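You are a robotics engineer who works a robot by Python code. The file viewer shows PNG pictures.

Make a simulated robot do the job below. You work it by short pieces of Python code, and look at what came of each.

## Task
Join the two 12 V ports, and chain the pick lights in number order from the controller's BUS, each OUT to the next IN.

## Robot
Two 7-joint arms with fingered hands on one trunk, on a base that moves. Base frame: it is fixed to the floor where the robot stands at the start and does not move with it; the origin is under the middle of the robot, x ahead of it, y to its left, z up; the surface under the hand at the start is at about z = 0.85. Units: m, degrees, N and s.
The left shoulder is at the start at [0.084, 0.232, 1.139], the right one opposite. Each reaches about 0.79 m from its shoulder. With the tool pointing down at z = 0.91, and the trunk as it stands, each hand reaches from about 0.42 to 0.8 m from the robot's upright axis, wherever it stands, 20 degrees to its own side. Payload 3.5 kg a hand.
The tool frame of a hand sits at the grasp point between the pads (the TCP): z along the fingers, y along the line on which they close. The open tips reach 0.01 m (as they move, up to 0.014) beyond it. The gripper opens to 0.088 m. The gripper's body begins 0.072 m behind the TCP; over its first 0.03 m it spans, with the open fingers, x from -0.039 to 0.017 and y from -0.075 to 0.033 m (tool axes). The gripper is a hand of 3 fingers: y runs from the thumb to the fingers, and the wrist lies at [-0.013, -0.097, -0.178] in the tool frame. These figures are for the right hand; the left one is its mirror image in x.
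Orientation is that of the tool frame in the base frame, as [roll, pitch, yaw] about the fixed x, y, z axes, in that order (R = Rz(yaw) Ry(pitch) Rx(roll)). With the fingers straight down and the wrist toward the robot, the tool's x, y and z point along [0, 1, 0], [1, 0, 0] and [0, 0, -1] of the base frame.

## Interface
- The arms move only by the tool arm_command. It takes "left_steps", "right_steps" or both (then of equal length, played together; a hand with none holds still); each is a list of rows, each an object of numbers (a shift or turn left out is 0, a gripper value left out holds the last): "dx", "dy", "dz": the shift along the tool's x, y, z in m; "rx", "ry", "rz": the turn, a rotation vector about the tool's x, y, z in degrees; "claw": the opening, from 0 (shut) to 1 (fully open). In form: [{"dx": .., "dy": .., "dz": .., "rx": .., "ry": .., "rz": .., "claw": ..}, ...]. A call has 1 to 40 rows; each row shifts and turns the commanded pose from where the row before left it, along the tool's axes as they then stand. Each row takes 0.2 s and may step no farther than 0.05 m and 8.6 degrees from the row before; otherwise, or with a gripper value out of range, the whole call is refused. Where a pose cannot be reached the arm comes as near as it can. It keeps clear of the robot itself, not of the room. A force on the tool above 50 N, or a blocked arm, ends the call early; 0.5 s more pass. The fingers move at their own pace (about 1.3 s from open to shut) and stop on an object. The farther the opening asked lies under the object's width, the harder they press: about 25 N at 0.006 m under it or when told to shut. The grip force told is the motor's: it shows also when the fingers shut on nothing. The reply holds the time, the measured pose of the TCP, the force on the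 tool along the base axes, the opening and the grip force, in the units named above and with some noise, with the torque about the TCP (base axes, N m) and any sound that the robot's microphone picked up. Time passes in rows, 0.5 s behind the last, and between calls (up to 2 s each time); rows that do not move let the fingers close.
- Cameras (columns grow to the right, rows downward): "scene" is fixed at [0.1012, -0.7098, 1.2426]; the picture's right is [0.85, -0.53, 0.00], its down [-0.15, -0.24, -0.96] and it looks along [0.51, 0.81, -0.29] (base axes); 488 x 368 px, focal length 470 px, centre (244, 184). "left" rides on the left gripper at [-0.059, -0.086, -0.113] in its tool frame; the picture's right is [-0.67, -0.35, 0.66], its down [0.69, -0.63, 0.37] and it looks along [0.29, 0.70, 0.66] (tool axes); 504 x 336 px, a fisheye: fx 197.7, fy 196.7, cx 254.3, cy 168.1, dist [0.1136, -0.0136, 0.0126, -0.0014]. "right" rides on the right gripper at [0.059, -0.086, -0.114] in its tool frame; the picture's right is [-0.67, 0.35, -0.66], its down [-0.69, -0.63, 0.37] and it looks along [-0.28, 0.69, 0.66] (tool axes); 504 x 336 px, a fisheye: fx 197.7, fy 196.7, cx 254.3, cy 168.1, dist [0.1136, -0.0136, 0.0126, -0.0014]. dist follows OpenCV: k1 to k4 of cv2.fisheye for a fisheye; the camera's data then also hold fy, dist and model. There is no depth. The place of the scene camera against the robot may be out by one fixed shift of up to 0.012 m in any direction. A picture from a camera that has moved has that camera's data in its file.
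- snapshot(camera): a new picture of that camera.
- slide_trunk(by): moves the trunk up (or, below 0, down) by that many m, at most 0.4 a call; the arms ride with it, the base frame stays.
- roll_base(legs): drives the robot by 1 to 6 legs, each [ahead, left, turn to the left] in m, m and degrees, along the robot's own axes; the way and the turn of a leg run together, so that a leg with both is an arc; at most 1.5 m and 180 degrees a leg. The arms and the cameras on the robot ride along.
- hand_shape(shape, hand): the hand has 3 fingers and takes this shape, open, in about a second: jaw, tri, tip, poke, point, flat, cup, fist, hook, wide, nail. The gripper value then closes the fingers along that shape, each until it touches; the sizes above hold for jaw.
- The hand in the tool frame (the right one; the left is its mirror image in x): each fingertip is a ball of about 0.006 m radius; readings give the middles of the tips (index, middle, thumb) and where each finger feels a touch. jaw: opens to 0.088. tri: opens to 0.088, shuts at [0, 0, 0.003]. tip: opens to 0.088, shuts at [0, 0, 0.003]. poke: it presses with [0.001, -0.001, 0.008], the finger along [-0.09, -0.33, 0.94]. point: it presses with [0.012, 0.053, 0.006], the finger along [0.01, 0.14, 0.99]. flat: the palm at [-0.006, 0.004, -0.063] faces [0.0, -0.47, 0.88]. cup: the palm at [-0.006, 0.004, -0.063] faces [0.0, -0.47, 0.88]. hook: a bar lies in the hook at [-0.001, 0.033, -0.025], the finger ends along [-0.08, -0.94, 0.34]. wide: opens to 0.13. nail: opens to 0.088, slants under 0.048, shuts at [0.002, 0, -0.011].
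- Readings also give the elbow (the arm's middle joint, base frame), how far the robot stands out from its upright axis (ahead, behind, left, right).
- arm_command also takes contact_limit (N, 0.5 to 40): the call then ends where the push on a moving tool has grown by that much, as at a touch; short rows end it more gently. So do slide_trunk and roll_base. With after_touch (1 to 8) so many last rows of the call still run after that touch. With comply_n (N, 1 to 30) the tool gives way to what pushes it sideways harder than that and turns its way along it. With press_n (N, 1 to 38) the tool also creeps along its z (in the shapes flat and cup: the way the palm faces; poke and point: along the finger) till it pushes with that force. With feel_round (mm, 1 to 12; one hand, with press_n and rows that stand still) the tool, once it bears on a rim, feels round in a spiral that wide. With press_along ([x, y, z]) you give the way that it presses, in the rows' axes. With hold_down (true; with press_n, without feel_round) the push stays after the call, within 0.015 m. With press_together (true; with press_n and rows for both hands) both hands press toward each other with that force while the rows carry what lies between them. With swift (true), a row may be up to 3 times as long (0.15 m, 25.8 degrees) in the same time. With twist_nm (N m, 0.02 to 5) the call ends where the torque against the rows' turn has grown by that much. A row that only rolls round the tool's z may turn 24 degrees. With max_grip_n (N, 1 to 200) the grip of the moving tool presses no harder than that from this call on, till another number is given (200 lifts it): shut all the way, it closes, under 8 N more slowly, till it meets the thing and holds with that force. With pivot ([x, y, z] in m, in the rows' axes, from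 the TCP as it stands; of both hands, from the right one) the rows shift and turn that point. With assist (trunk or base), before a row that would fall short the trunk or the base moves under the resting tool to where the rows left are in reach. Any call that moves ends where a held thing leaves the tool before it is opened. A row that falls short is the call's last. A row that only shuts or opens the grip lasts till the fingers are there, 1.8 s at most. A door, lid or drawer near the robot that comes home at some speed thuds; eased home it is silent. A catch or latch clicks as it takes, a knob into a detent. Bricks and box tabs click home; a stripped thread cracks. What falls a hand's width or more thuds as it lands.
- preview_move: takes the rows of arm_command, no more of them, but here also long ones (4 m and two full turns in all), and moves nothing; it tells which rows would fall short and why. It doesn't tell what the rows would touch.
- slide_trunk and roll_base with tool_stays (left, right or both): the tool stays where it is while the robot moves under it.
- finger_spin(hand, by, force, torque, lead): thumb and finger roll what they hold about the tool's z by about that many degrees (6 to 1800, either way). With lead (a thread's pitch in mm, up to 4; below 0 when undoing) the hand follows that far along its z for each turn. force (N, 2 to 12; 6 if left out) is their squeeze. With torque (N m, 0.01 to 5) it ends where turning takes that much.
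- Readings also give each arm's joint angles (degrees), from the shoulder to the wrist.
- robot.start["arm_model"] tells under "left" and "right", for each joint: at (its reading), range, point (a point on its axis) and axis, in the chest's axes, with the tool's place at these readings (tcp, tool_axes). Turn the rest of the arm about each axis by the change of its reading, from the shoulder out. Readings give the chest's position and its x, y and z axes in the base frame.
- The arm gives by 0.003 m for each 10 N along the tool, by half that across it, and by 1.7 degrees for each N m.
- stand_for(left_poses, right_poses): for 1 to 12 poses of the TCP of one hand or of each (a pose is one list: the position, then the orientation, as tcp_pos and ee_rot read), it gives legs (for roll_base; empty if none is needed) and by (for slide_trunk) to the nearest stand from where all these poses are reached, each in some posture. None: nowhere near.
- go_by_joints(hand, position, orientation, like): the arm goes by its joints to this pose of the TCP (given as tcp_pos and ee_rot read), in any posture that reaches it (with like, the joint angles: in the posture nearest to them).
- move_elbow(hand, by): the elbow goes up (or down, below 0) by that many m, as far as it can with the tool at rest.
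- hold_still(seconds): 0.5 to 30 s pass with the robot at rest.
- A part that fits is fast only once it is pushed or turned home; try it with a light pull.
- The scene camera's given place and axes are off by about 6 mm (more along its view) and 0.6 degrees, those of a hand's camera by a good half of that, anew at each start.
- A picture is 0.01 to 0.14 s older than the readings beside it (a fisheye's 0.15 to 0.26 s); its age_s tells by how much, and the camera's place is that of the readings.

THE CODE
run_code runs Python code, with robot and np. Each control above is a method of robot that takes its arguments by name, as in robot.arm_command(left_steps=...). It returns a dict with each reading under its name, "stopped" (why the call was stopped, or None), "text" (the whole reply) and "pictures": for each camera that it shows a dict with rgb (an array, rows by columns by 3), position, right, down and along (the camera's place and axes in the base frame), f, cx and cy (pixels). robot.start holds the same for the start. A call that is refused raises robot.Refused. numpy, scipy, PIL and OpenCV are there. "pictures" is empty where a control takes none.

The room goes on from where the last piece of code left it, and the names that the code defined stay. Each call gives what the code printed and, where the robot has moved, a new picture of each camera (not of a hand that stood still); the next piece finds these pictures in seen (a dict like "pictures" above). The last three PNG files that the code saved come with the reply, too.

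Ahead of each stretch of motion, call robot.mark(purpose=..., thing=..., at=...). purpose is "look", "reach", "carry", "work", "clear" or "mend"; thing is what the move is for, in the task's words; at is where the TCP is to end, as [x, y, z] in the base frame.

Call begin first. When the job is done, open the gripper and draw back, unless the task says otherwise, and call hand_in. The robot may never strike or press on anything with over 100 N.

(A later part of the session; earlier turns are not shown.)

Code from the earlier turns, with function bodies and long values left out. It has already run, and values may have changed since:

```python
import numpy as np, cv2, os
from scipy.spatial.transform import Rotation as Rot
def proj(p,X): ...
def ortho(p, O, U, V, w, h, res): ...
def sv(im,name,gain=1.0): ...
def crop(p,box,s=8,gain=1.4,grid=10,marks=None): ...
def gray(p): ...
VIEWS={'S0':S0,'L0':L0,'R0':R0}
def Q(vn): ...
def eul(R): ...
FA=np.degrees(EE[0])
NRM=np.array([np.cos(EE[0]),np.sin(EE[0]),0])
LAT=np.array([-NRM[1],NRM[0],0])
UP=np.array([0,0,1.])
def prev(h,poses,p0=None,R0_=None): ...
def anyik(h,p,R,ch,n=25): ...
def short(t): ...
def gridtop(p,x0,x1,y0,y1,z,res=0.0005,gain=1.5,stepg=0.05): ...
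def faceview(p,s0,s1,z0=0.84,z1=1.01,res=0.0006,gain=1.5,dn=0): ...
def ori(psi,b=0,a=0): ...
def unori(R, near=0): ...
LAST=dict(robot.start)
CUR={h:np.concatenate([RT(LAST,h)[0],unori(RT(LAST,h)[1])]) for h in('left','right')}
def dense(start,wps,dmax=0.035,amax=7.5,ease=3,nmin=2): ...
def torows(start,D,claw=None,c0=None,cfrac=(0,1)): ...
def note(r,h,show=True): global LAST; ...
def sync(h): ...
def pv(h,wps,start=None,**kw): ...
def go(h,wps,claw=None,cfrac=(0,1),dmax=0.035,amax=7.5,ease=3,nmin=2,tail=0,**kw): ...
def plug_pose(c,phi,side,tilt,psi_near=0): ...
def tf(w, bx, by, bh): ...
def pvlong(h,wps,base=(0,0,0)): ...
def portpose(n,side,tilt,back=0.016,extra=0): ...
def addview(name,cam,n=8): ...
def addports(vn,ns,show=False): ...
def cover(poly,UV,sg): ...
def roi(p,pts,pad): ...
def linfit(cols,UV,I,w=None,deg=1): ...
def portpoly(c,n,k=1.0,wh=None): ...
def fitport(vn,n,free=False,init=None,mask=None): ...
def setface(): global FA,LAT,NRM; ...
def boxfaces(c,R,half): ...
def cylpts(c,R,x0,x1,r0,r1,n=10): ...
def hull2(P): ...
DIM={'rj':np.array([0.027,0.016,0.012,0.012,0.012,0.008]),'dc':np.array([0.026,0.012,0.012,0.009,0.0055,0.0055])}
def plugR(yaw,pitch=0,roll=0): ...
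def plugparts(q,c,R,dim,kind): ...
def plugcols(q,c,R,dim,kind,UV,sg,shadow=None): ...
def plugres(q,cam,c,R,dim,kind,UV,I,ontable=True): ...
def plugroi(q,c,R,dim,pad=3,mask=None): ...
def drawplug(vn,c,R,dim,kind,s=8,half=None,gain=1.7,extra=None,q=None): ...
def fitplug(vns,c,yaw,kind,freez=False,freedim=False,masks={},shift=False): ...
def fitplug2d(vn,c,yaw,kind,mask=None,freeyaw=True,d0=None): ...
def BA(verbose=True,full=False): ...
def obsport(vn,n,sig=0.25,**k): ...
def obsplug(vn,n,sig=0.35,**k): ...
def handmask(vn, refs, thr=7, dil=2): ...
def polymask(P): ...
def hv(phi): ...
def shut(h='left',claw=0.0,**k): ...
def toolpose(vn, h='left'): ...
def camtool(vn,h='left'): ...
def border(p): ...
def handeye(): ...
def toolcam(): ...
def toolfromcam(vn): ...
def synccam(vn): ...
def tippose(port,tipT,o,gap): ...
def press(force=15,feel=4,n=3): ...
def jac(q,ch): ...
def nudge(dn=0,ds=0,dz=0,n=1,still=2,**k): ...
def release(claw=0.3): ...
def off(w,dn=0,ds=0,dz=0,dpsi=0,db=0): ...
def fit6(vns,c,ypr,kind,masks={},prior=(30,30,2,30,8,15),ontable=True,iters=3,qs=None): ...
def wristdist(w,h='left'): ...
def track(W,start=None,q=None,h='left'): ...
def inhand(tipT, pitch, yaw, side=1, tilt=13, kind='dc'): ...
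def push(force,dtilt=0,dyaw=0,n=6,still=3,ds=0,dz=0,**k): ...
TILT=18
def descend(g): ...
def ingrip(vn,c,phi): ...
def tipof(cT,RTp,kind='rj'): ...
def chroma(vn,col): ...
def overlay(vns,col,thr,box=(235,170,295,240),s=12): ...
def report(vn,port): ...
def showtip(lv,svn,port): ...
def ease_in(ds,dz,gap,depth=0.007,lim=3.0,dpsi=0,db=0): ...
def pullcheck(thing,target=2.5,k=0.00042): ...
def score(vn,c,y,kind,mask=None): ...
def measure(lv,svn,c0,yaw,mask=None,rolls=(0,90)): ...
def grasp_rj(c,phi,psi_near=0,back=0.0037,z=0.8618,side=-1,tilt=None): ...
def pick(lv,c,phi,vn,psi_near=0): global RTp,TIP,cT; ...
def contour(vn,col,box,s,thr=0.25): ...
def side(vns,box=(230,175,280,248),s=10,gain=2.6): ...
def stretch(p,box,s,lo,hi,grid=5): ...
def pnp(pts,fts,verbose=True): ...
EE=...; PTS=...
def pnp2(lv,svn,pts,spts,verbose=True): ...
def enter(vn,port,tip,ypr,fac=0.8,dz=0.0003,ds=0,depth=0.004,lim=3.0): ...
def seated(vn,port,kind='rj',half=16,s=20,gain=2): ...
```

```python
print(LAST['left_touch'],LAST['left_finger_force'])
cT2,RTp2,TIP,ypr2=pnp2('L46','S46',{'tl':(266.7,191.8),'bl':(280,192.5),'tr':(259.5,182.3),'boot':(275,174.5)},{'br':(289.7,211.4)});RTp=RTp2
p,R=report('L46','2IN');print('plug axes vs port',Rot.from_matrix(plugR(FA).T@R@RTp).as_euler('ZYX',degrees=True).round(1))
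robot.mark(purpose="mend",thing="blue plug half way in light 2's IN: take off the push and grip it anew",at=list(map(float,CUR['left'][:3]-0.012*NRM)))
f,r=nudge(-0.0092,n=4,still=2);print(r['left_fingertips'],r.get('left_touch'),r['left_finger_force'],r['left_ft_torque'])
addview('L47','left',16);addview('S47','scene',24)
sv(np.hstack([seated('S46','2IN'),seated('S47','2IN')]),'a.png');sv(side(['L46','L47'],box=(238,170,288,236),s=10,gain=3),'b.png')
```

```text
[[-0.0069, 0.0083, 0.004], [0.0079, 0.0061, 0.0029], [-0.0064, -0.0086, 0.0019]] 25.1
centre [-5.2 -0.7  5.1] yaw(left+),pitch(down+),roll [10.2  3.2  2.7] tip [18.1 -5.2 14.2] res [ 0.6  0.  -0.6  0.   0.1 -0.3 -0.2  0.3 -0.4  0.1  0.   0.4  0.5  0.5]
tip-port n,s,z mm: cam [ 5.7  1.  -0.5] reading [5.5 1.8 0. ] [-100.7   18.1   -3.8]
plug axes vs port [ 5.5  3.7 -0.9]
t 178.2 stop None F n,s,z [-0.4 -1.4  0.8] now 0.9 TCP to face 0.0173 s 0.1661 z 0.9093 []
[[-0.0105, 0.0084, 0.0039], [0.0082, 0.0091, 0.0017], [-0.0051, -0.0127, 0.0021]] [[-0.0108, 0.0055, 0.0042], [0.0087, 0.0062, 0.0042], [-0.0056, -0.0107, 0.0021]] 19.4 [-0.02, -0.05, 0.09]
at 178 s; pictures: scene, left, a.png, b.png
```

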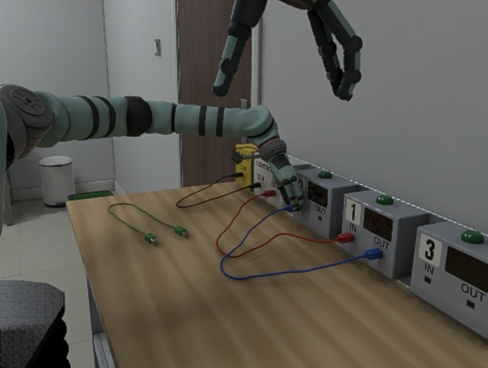

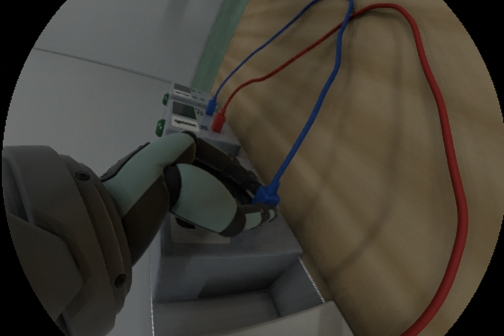

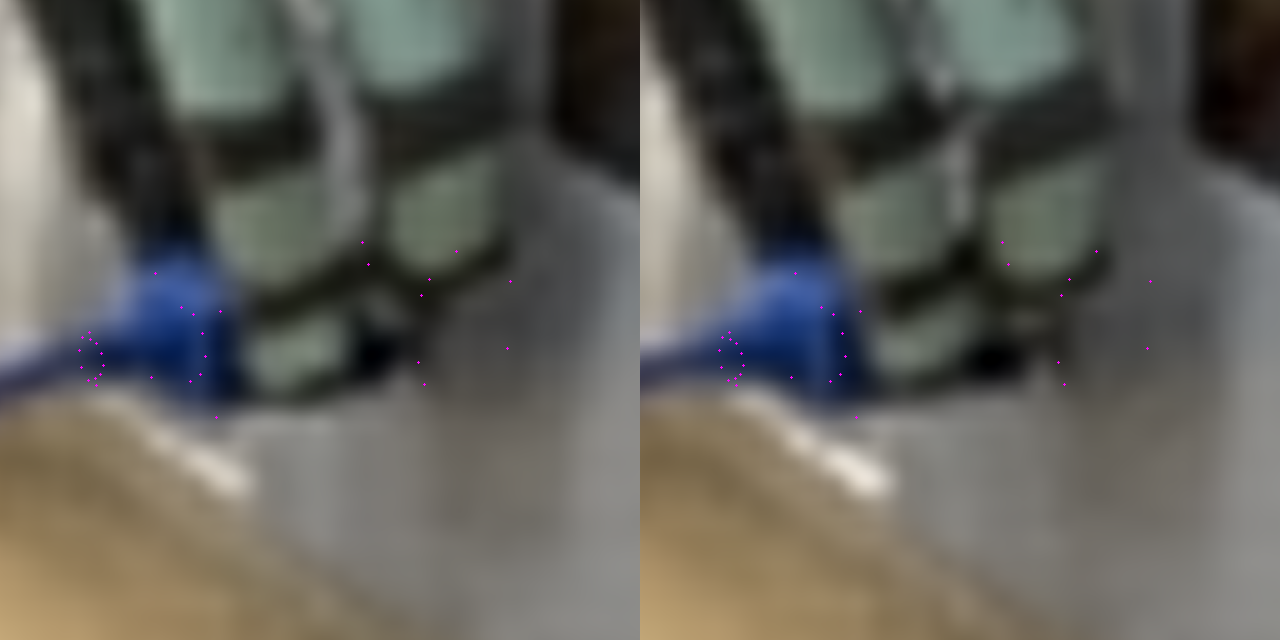

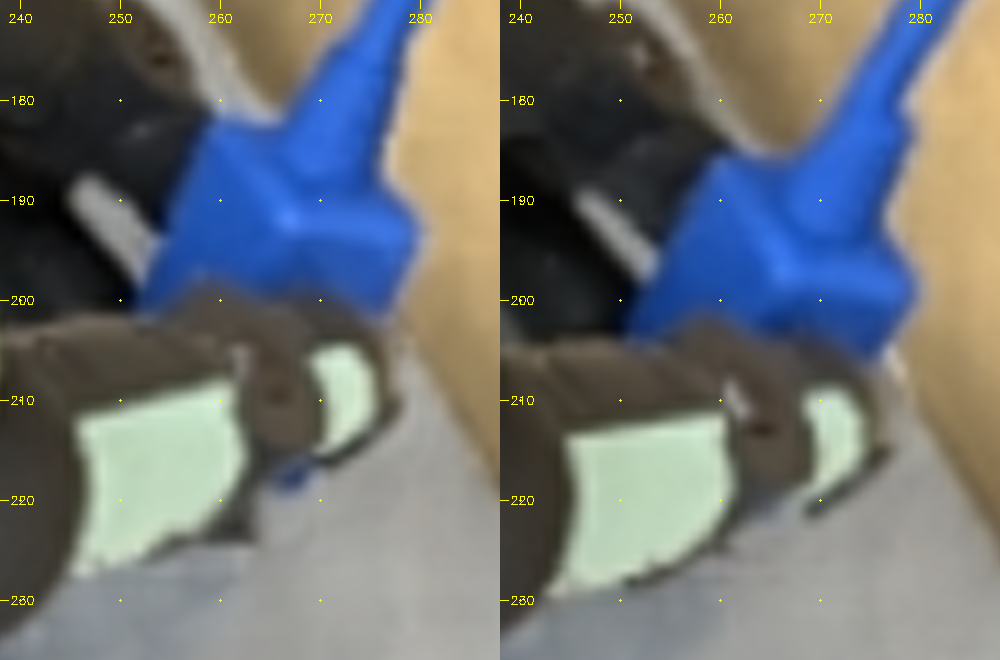

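```python
release(0.26)
addview('L48','left',8);addview('S48','scene',12)
synccam('L48');print(CUR['left'].round(4),LAST['left_tcp_pos'],LAST['left_fingertips'])
sv(np.hstack([seated('L48','2IN',half=36,s=9,gain=2.8)[:640,:640],seated('S48','2IN')]),'a.png')
```

```text
open 0.0235 [-0.2, -0.8, 0.1] []
[ 7.267000e-01  7.170000e-02  9.100000e-01 -1.006976e+02  1.799620e+01
 -3.892300e+00] [0.727, 0.0717, 0.9091] [[-0.0052, 0.0179, 0.0033], [0.0088, 0.017, 0.003], [-0.0008, -0.0192, 0.0023]]
at 180 s; pictures: scene, left, a.png
```

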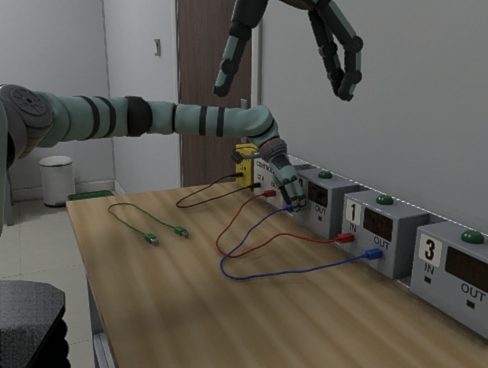

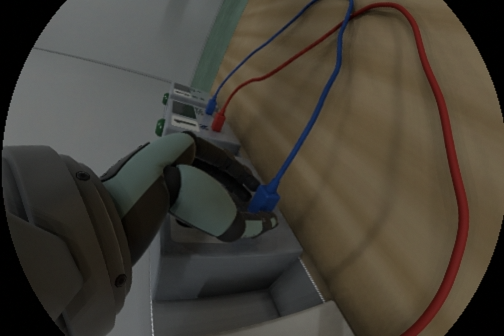

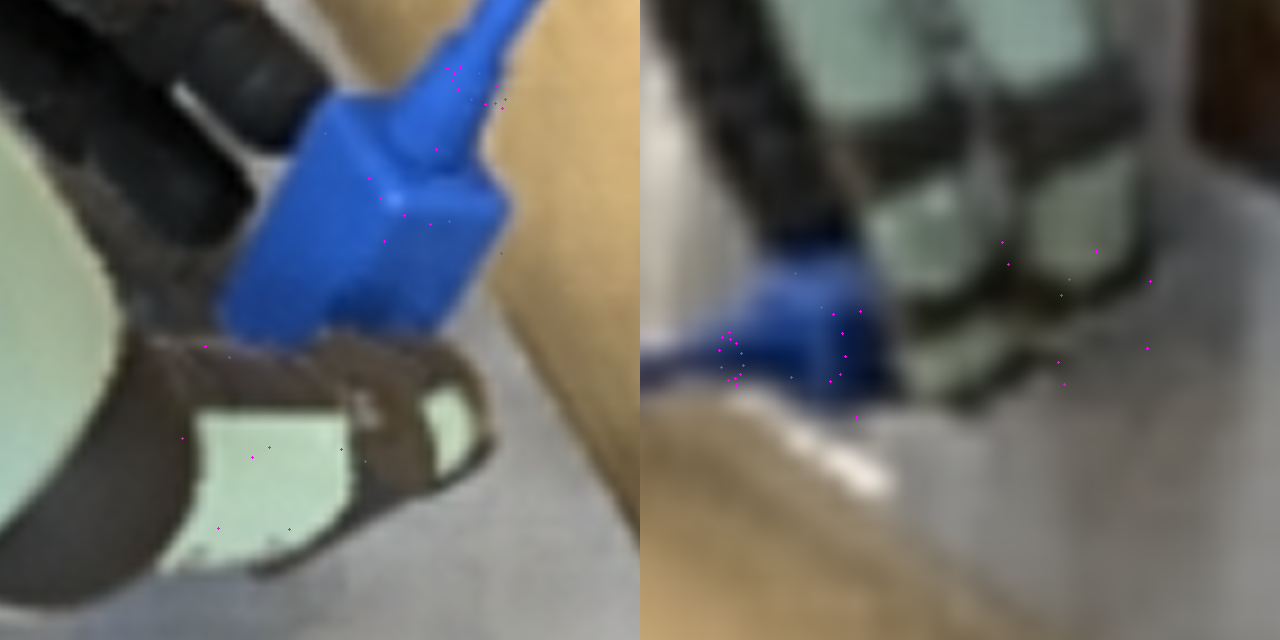

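```python
g=np.concatenate([PTS['2IN']-0.0222*NRM+0.0058*UP,[FA-90,TILT,0]])
go('left',[g],dmax=0.003,amax=2,ease=1)
shut();addview('L49','left',8);ft=np.array(LAST['left_fingertips']);F=np.array(LAST['left_wrist_force'])
sync('left')
if LAST['left_finger_force']>20 and ft[0,0]>-0.0075:
    robot.mark(purpose="work",thing="press the blue plug into light 2's IN",at=list(map(float,g[:3]+0.006*NRM)))
    r=push(18,0,0,n=1,still=9)
addview('L50','left',12);addview('S50','scene',16)
sv(np.hstack([seated('L50','2IN',half=36,s=9,gain=2.8)[:640,:640],seated('S50','2IN')]),'a.png');sv(side(['L49','L50'],box=(238,170,288,236),s=10,gain=3),'b.png')
```

```text
left t 180.7 stopped None 
 pos [0.7211 0.0724 0.9056] ori [-97.6  18.    0. ] F [-0.2, 0.4, 0.8] T [0.01, 0.01, -0.01] open 0.0232 grip 0.1 
 q [57.5, 78.8, -49.5, 73.7, 135.2, -63.7, -60.1] elbow [0.444, 0.3244, 1.1077] chest [0.02, -0.0108, 1.1257]
left joints allow a turn about the tool's z of: [190.0, -30.0]
left t 182.0 stopped None 
 pos [0.7206 0.0719 0.9056] ori [-97.7  18.   -0.1] F [-1.9, -1.5, -0.5] T [-0.01, 0.02, -0.05] open 0.0112 grip 25.3 
 q [57.5, 78.7, -49.5, 73.6, 135.4, -63.9, -60.2] elbow [0.4437, 0.3236, 1.1092] chest [0.0197, -0.0111, 1.1257]
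left_mean force: [-0.7, -0.21, -0.08] |left_touch: [[-0.0031, 0.0077, 0.0026], [0.0092, 0.0066, 0.0032], [0.0005, -0.0086, 0.0018]] |left joints allow a turn about the tool's z of: [190.0, -30.0]
[[-0.0032, 0.0105, 0.0032], [0.0101, 0.0102, 0.0023], [0.0, -0.0126, 0.0028]]
t 184.3 stop None F n,s,z [-17.2  -3.5   0.1] T n,s,z [-0.01  0.08  0.  ] moved n,s,z mm [ 2.6 -0.8  1.4] TCP to face 0.0215 [-97.7  17.7   0.1] [[-0.0032, 0.0105, 0.0032], [0.0101, 0.0102, 0.0023], [-0.0015, -0.011, 0.002]] []
at 184 s; pictures: scene, left, a.png, b.png
```

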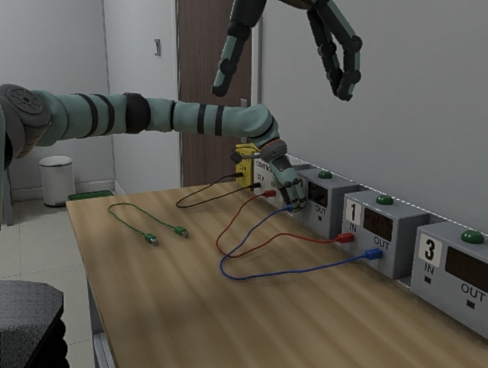

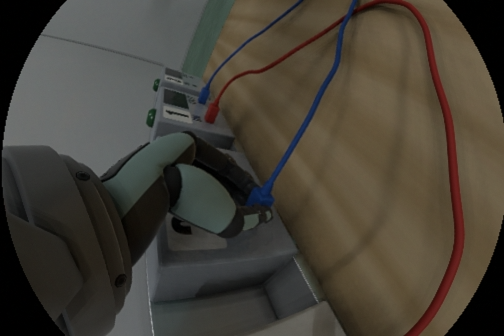

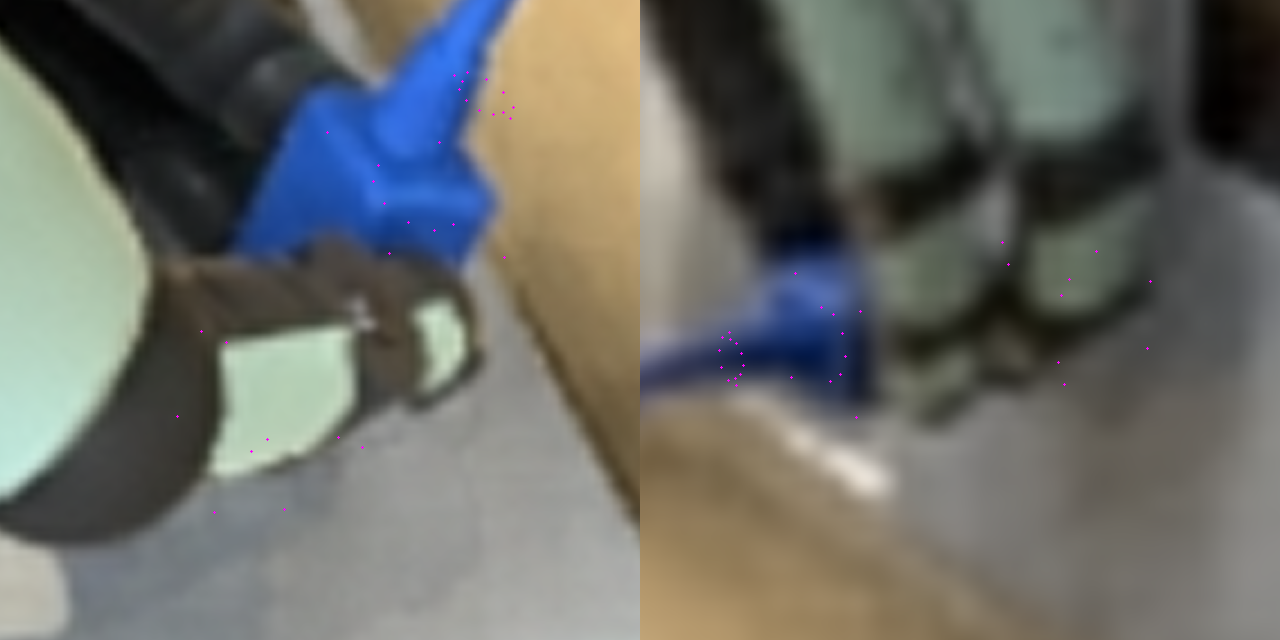

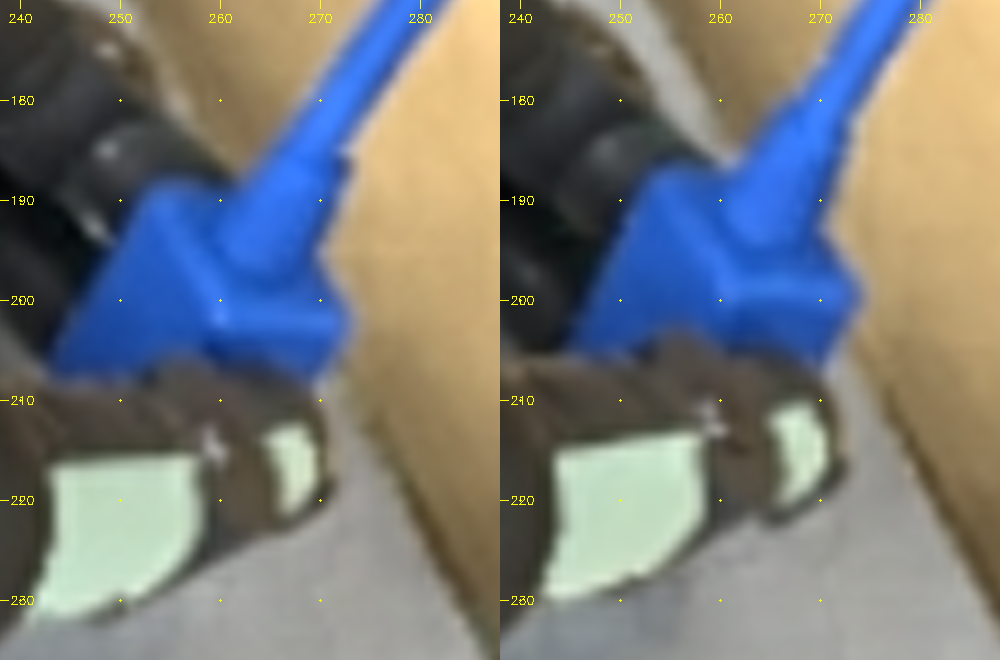

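```python
def facepatch(vn,s0,s1,z0,z1,res=0.0003,q=None):
    q=q or Q(vn);return ortho(q,NRM*EE[1]+LAT*s1+UP*z1,-LAT,-UP,s1-s0,z1-z0,res)
s2=PTS['2IN']@LAT
ims=[np.clip(facepatch(v,s2-0.03,s2+0.045,0.86,0.99)*2.6,0,255) for v in('L43','L48','L49','L50')]
ims=[np.ascontiguousarray(i.astype(np.uint8)) for i in ims]
for im in ims:
    cv2.rectangle(im,(int((0.045-0.0064)/0.0003),int((0.99-0.9018-0.00435)/0.0003)),(int((0.045+0.0064)/0.0003),int((0.99-0.9018+0.00435)/0.0003)),(0,255,255),1)
sv(cv2.resize(np.hstack(ims),None,fx=1.5,fy=1.5),'a.png')
HM=polymask([(0,0),(170,0),(170,125),(205,125),(266,180),(285,195),(280,232),(255,243),(225,244),(190,235),(165,222),(140,262),(120,300),(0,335)])
def regface(vn,ref,port,span=(0.0,0.04,0.865,0.985)):
    s=PTS[port]@LAT;ss,zz=np.meshgrid(np.arange(s+span[0],s+span[1],0.0005),np.arange(span[2],span[3],0.0005))
    X=NRM*EE[1]+ss.reshape(-1,1)*LAT+zz.reshape(-1,1)*UP;qr,q=Q(ref),Q(vn)
    def samp(qq,P,im):
        uv=proj(qq,P).astype(np.float32).reshape(ss.shape+(2,));return cv2.remap(im,uv[...,0],uv[...,1],cv2.INTER_CUBIC)
    hp=lambda a:(cv2.GaussianBlur(a,(0,0),1.5)-cv2.GaussianBlur(a,(0,0),7))
    mk=cv2.dilate(HM.astype(np.uint8),np.ones((9,9),np.uint8)).astype(np.float32)
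    ok=(samp(qr,X,mk)<0.5)&(samp(q,X,mk)<0.5);A=hp(np.log(samp(qr,X,gray(qr))+10));G=gray(q)
    f=lambda x:(hp(np.log(samp(q,X+1e-3*(x[0]*LAT+x[1]*UP),G)+10))-A)[ok]
    best=min(((np.sum(f(np.array([a,b]))**2),a,b) for a in np.arange(-3,3.1,0.25) for b in np.arange(-3,3.1,0.25)))
    return np.array(best[1:]),ok.mean()
for v in('L44','L46','L48','L49','L50'): print(v,regface(v,'L43','2IN'))
sv(side(['L48'],box=(236,172,288,236),s=14,gain=3),'b.png')
```

```text
L44 (array([ 1.5, -1. ]), np.float64(0.425462962962963))
L46 (array([ 0.5 , -1.75]), np.float64(0.3991769547325103))
L48 (array([1.25, 0.25]), np.float64(0.38641975308641974))
L49 (array([ 0.25, -1.25]), np.float64(0.45632716049382716))
L50 (array([ 0.5 , -0.25]), np.float64(0.4641975308641975))
at 184 s; pictures: a.png, b.png
```

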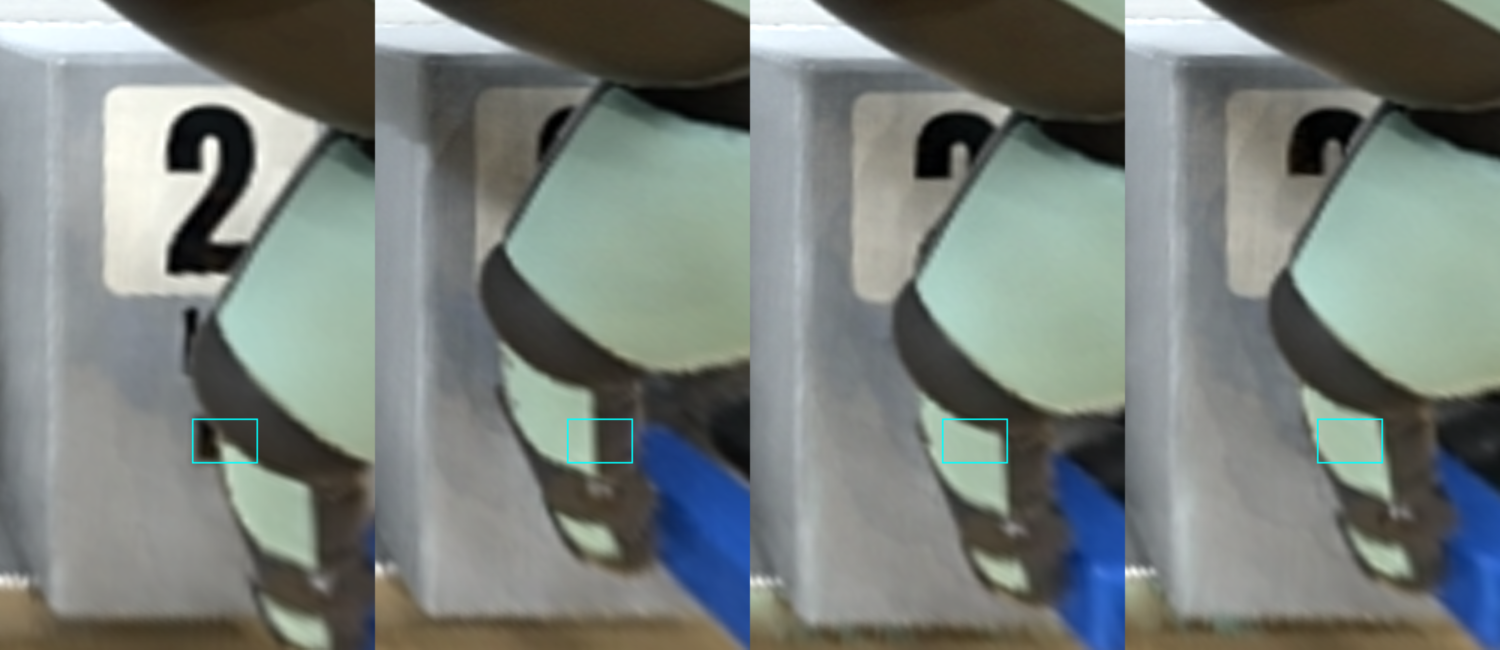

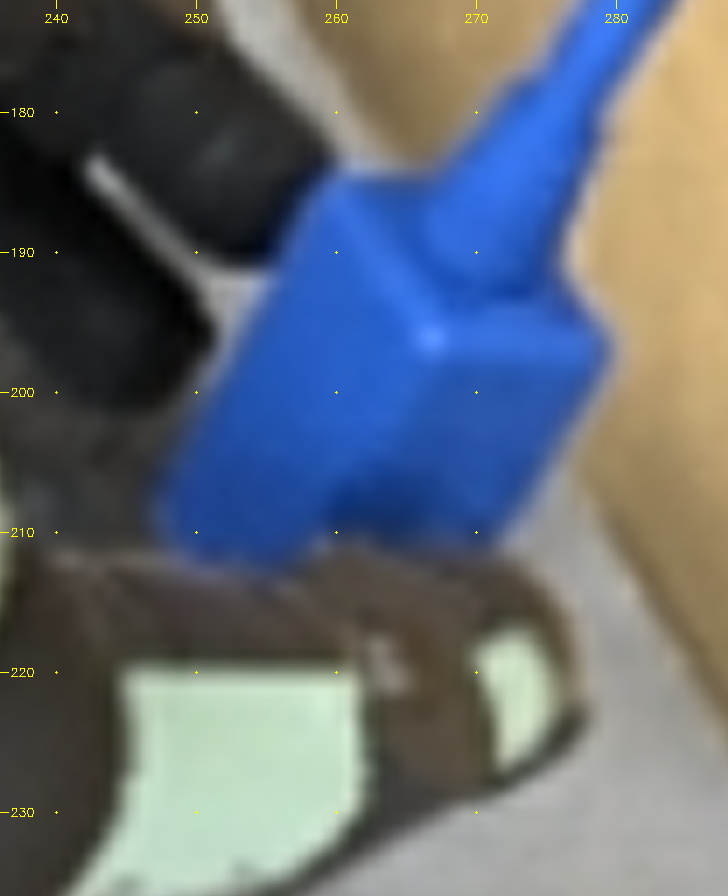

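```python
import inspect
addview('L51','left');addview('S51','scene')
from PIL import Image
Image.fromarray(np.clip(VIEWS['L51']['rgb'],0,255).astype(np.uint8)).resize((1512,1008),Image.LANCZOS).save('a.png')
Image.fromarray(np.clip(VIEWS['S51']['rgb'],0,255).astype(np.uint8)).resize((1464,1104),Image.LANCZOS).save('b.png')
```

```text
at 184 s; pictures: a.png, b.png
```

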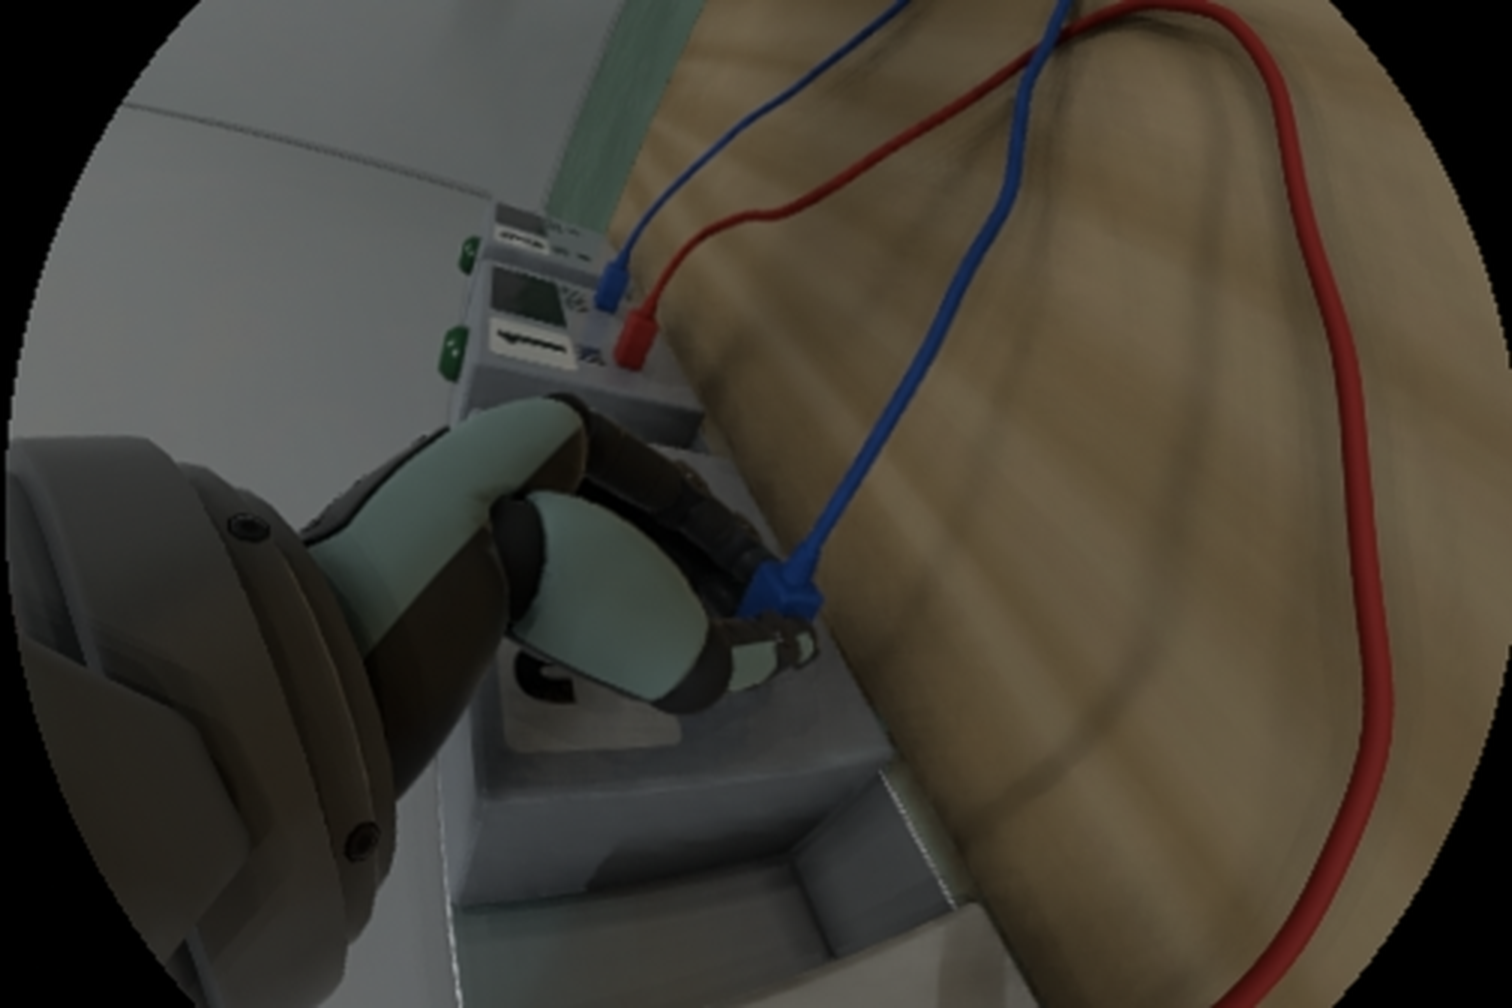

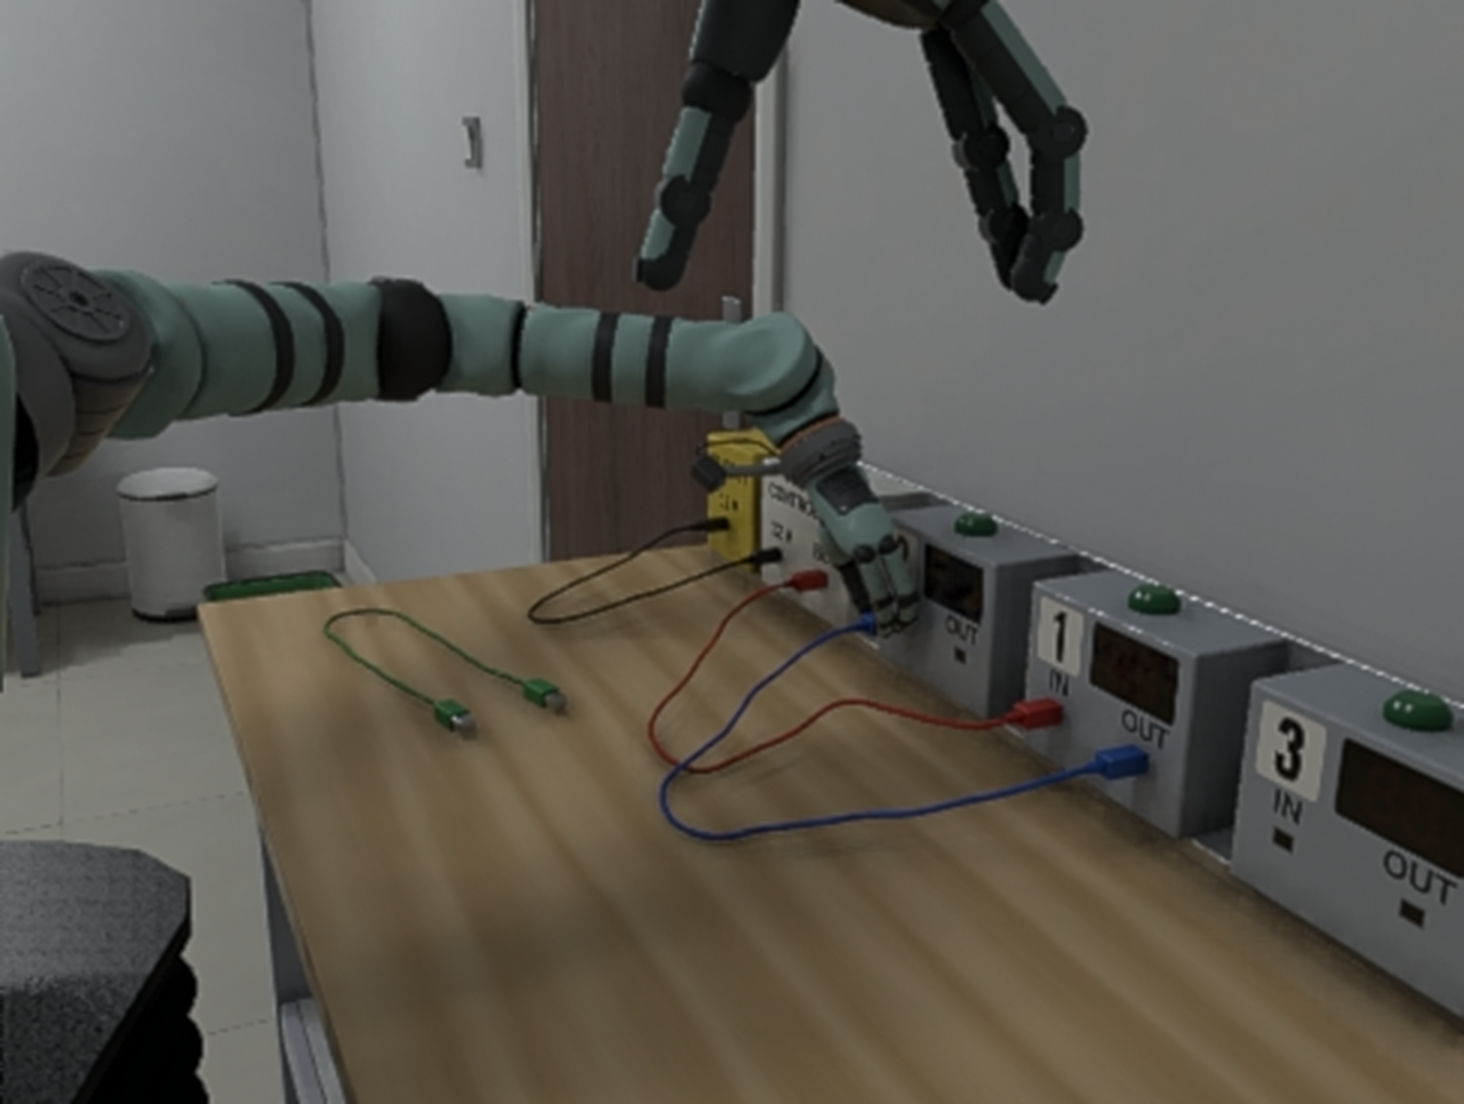

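```python
ims=[crop(VIEWS[v],(225,160,295,245),s=9,gain=2.4) for v in ['L48','L51']]
sv(np.hstack(ims),'a.png')
ims=[crop(VIEWS[v],(275,180,330,230),s=13,gain=2.0) for v in ['S48','S51']]
sv(np.hstack(ims),'b.png')
print(list(VIEWS.keys()))
for v in ['L43','L44','L45','L46','L47','L48','L49','L50','L51']:
    if v in VIEWS:
        s=VIEWS[v]['state'];F=np.array(s['left_wrist_force']);p=np.array(s['left_tcp_pos'])
        print(v,s['time_s'],'face',round(EE[1]-p@NRM,4),'s',round((p-PTS['2IN'])@LAT,4) if '2IN' in PTS else None,p[2],s['left_ee_rot'],np.round([F@NRM,F@LAT,F[2]],1),s['left_ft_torque'],s['left_opening'],s['left_fingertips'])
print(PTS.keys(),LAT,NRM)
```

```text
['S0', 'L0', 'R0', 'L1', 'S1', 'R1', 'L2', 'S2', 'L3', 'S3', 'L4', 'S4', 'L5', 'S5', 'L6', 'S6', 'L7', 'S7', 'L8', 'S8', 'L9', 'S9', 'L10', 'S10', 'S11', 'L12', 'S12', 'L13', 'S13', 'L14', 'S14', 'L15', 'S15', 'S16', 'S17', 'L17', 'S18', 'S19', 'L20', 'S20', 'L21', 'S21', 'L22', 'S22', 'L23', 'S23', 'L24', 'S24', 'L25', 'S25', 'L26', 'S26', 'S27', 'L28', 'S28', 'L29', 'S29', 'L31', 'L32', 'S32', 'L33', 'S33', 'L34', 'S34', 'S35', 'L36', 'S36', 'L37', 'L38', 'S38', 'L39', 'S39', 'S40', 'L41', 'S41', 'L42', 'L43', 'S43', 'L44', 'S44', 'L45', 'S45', 'L46', 'S46', 'L47', 'S47', 'L48', 'S48', 'L49', 'L50', 'S50', 'L51', 'S51']
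L43 167.3 face 0.038 s -0.0014 0.9047 [-179.8, -17.7, -7.7] [ 0.3  0.  -0.5] [0.01, 0.01, 0.01] 0.0091 [[-0.0046, 0.0095, 0.004], [0.009, 0.0099, 0.0029], [0.0024, -0.0137, 0.0026]]
L44 173.0 face 0.0201 s -0.0027 0.9097 [176.1, -18.1, -3.1] [-14.4  -2.1   0.5] [0.0, 0.05, -0.07] 0.0086 [[-0.0054, 0.0099, 0.004], [0.0091, 0.0093, 0.0027], [-0.0032, -0.0117, 0.0018]]
L45 174.7 face 0.0181 s -0.0044 0.9081 [176.3, -17.9, -6.1] [-18.4  -0.5   3. ] [0.02, 0.05, -0.1] 0.0089 [[-0.0062, 0.0103, 0.0039], [0.0082, 0.0091, 0.0017], [-0.0057, -0.0123, 0.0015]]
L46 176.5 face 0.0166 s -0.0012 0.9098 [176.0, -18.1, -10.8] [-18.5  -0.3   1. ] [0.02, 0.06, -0.05] 0.0089 [[-0.0057, 0.0111, 0.004], [0.0082, 0.0091, 0.0017], [-0.008, -0.0116, 0.0015]]
L47 178.2 face 0.0173 s -0.0001 0.9093 [176.0, -18.1, -10.8] [0.9 1.4 2.4] [-0.02, -0.05, 0.09] 0.0079 [[-0.0105, 0.0084, 0.0039], [0.0082, 0.0091, 0.0017], [-0.0051, -0.0127, 0.0021]]
L48 179.8 face 0.0178 s -0.0003 0.9091 [176.0, -18.0, -10.8] [-0.1 -0.8  0.1] [0.0, -0.02, 0.0] 0.0235 [[-0.0052, 0.0179, 0.0033], [0.0088, 0.017, 0.003], [-0.0008, -0.0192, 0.0023]]
L49 182.0 face 0.0242 s -0.001 0.9056 [179.9, -18.0, -7.7] [-1.7 -1.7 -0.5] [-0.01, 0.02, -0.05] 0.0112 [[-0.0032, 0.0105, 0.0032], [0.0101, 0.0102, 0.0023], [0.0, -0.0126, 0.0028]]
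L50 184.3 face 0.0215 s -0.0017 0.907 [-179.9, -17.7, -7.7] [-17.2  -3.5   0.1] [0.0, 0.08, 0.0] 0.0107 [[-0.0032, 0.0105, 0.0032], [0.0101, 0.0102, 0.0023], [-0.0015, -0.011, 0.002]]
L51 184.3 face 0.0215 s -0.0017 0.907 [-179.9, -17.7, -7.7] [-17.2  -3.5   0.1] [0.0, 0.08, 0.0] 0.0107 [[-0.0032, 0.0105, 0.0032], [0.0101, 0.0102, 0.0023], [-0.0015, -0.011, 0.002]]
dict_keys(['1IN', '1OUT', '2IN', '2OUT', '3IN', '3OUT', 'BUS', 'C12', 'SUP', 'blkA0', 'blkB0', 'bluA0', 'bluB0', 'bluB1', 'dome1', 'dome2', 'dome3', 'grnA', 'grnB', 'redA0', 'redA1', 'redB0', 'redB1']) [0.13034846 0.99146824 0.        ] [ 0.99146824 -0.13034846  0.        ]
at 184 s; pictures: a.png, b.png
```

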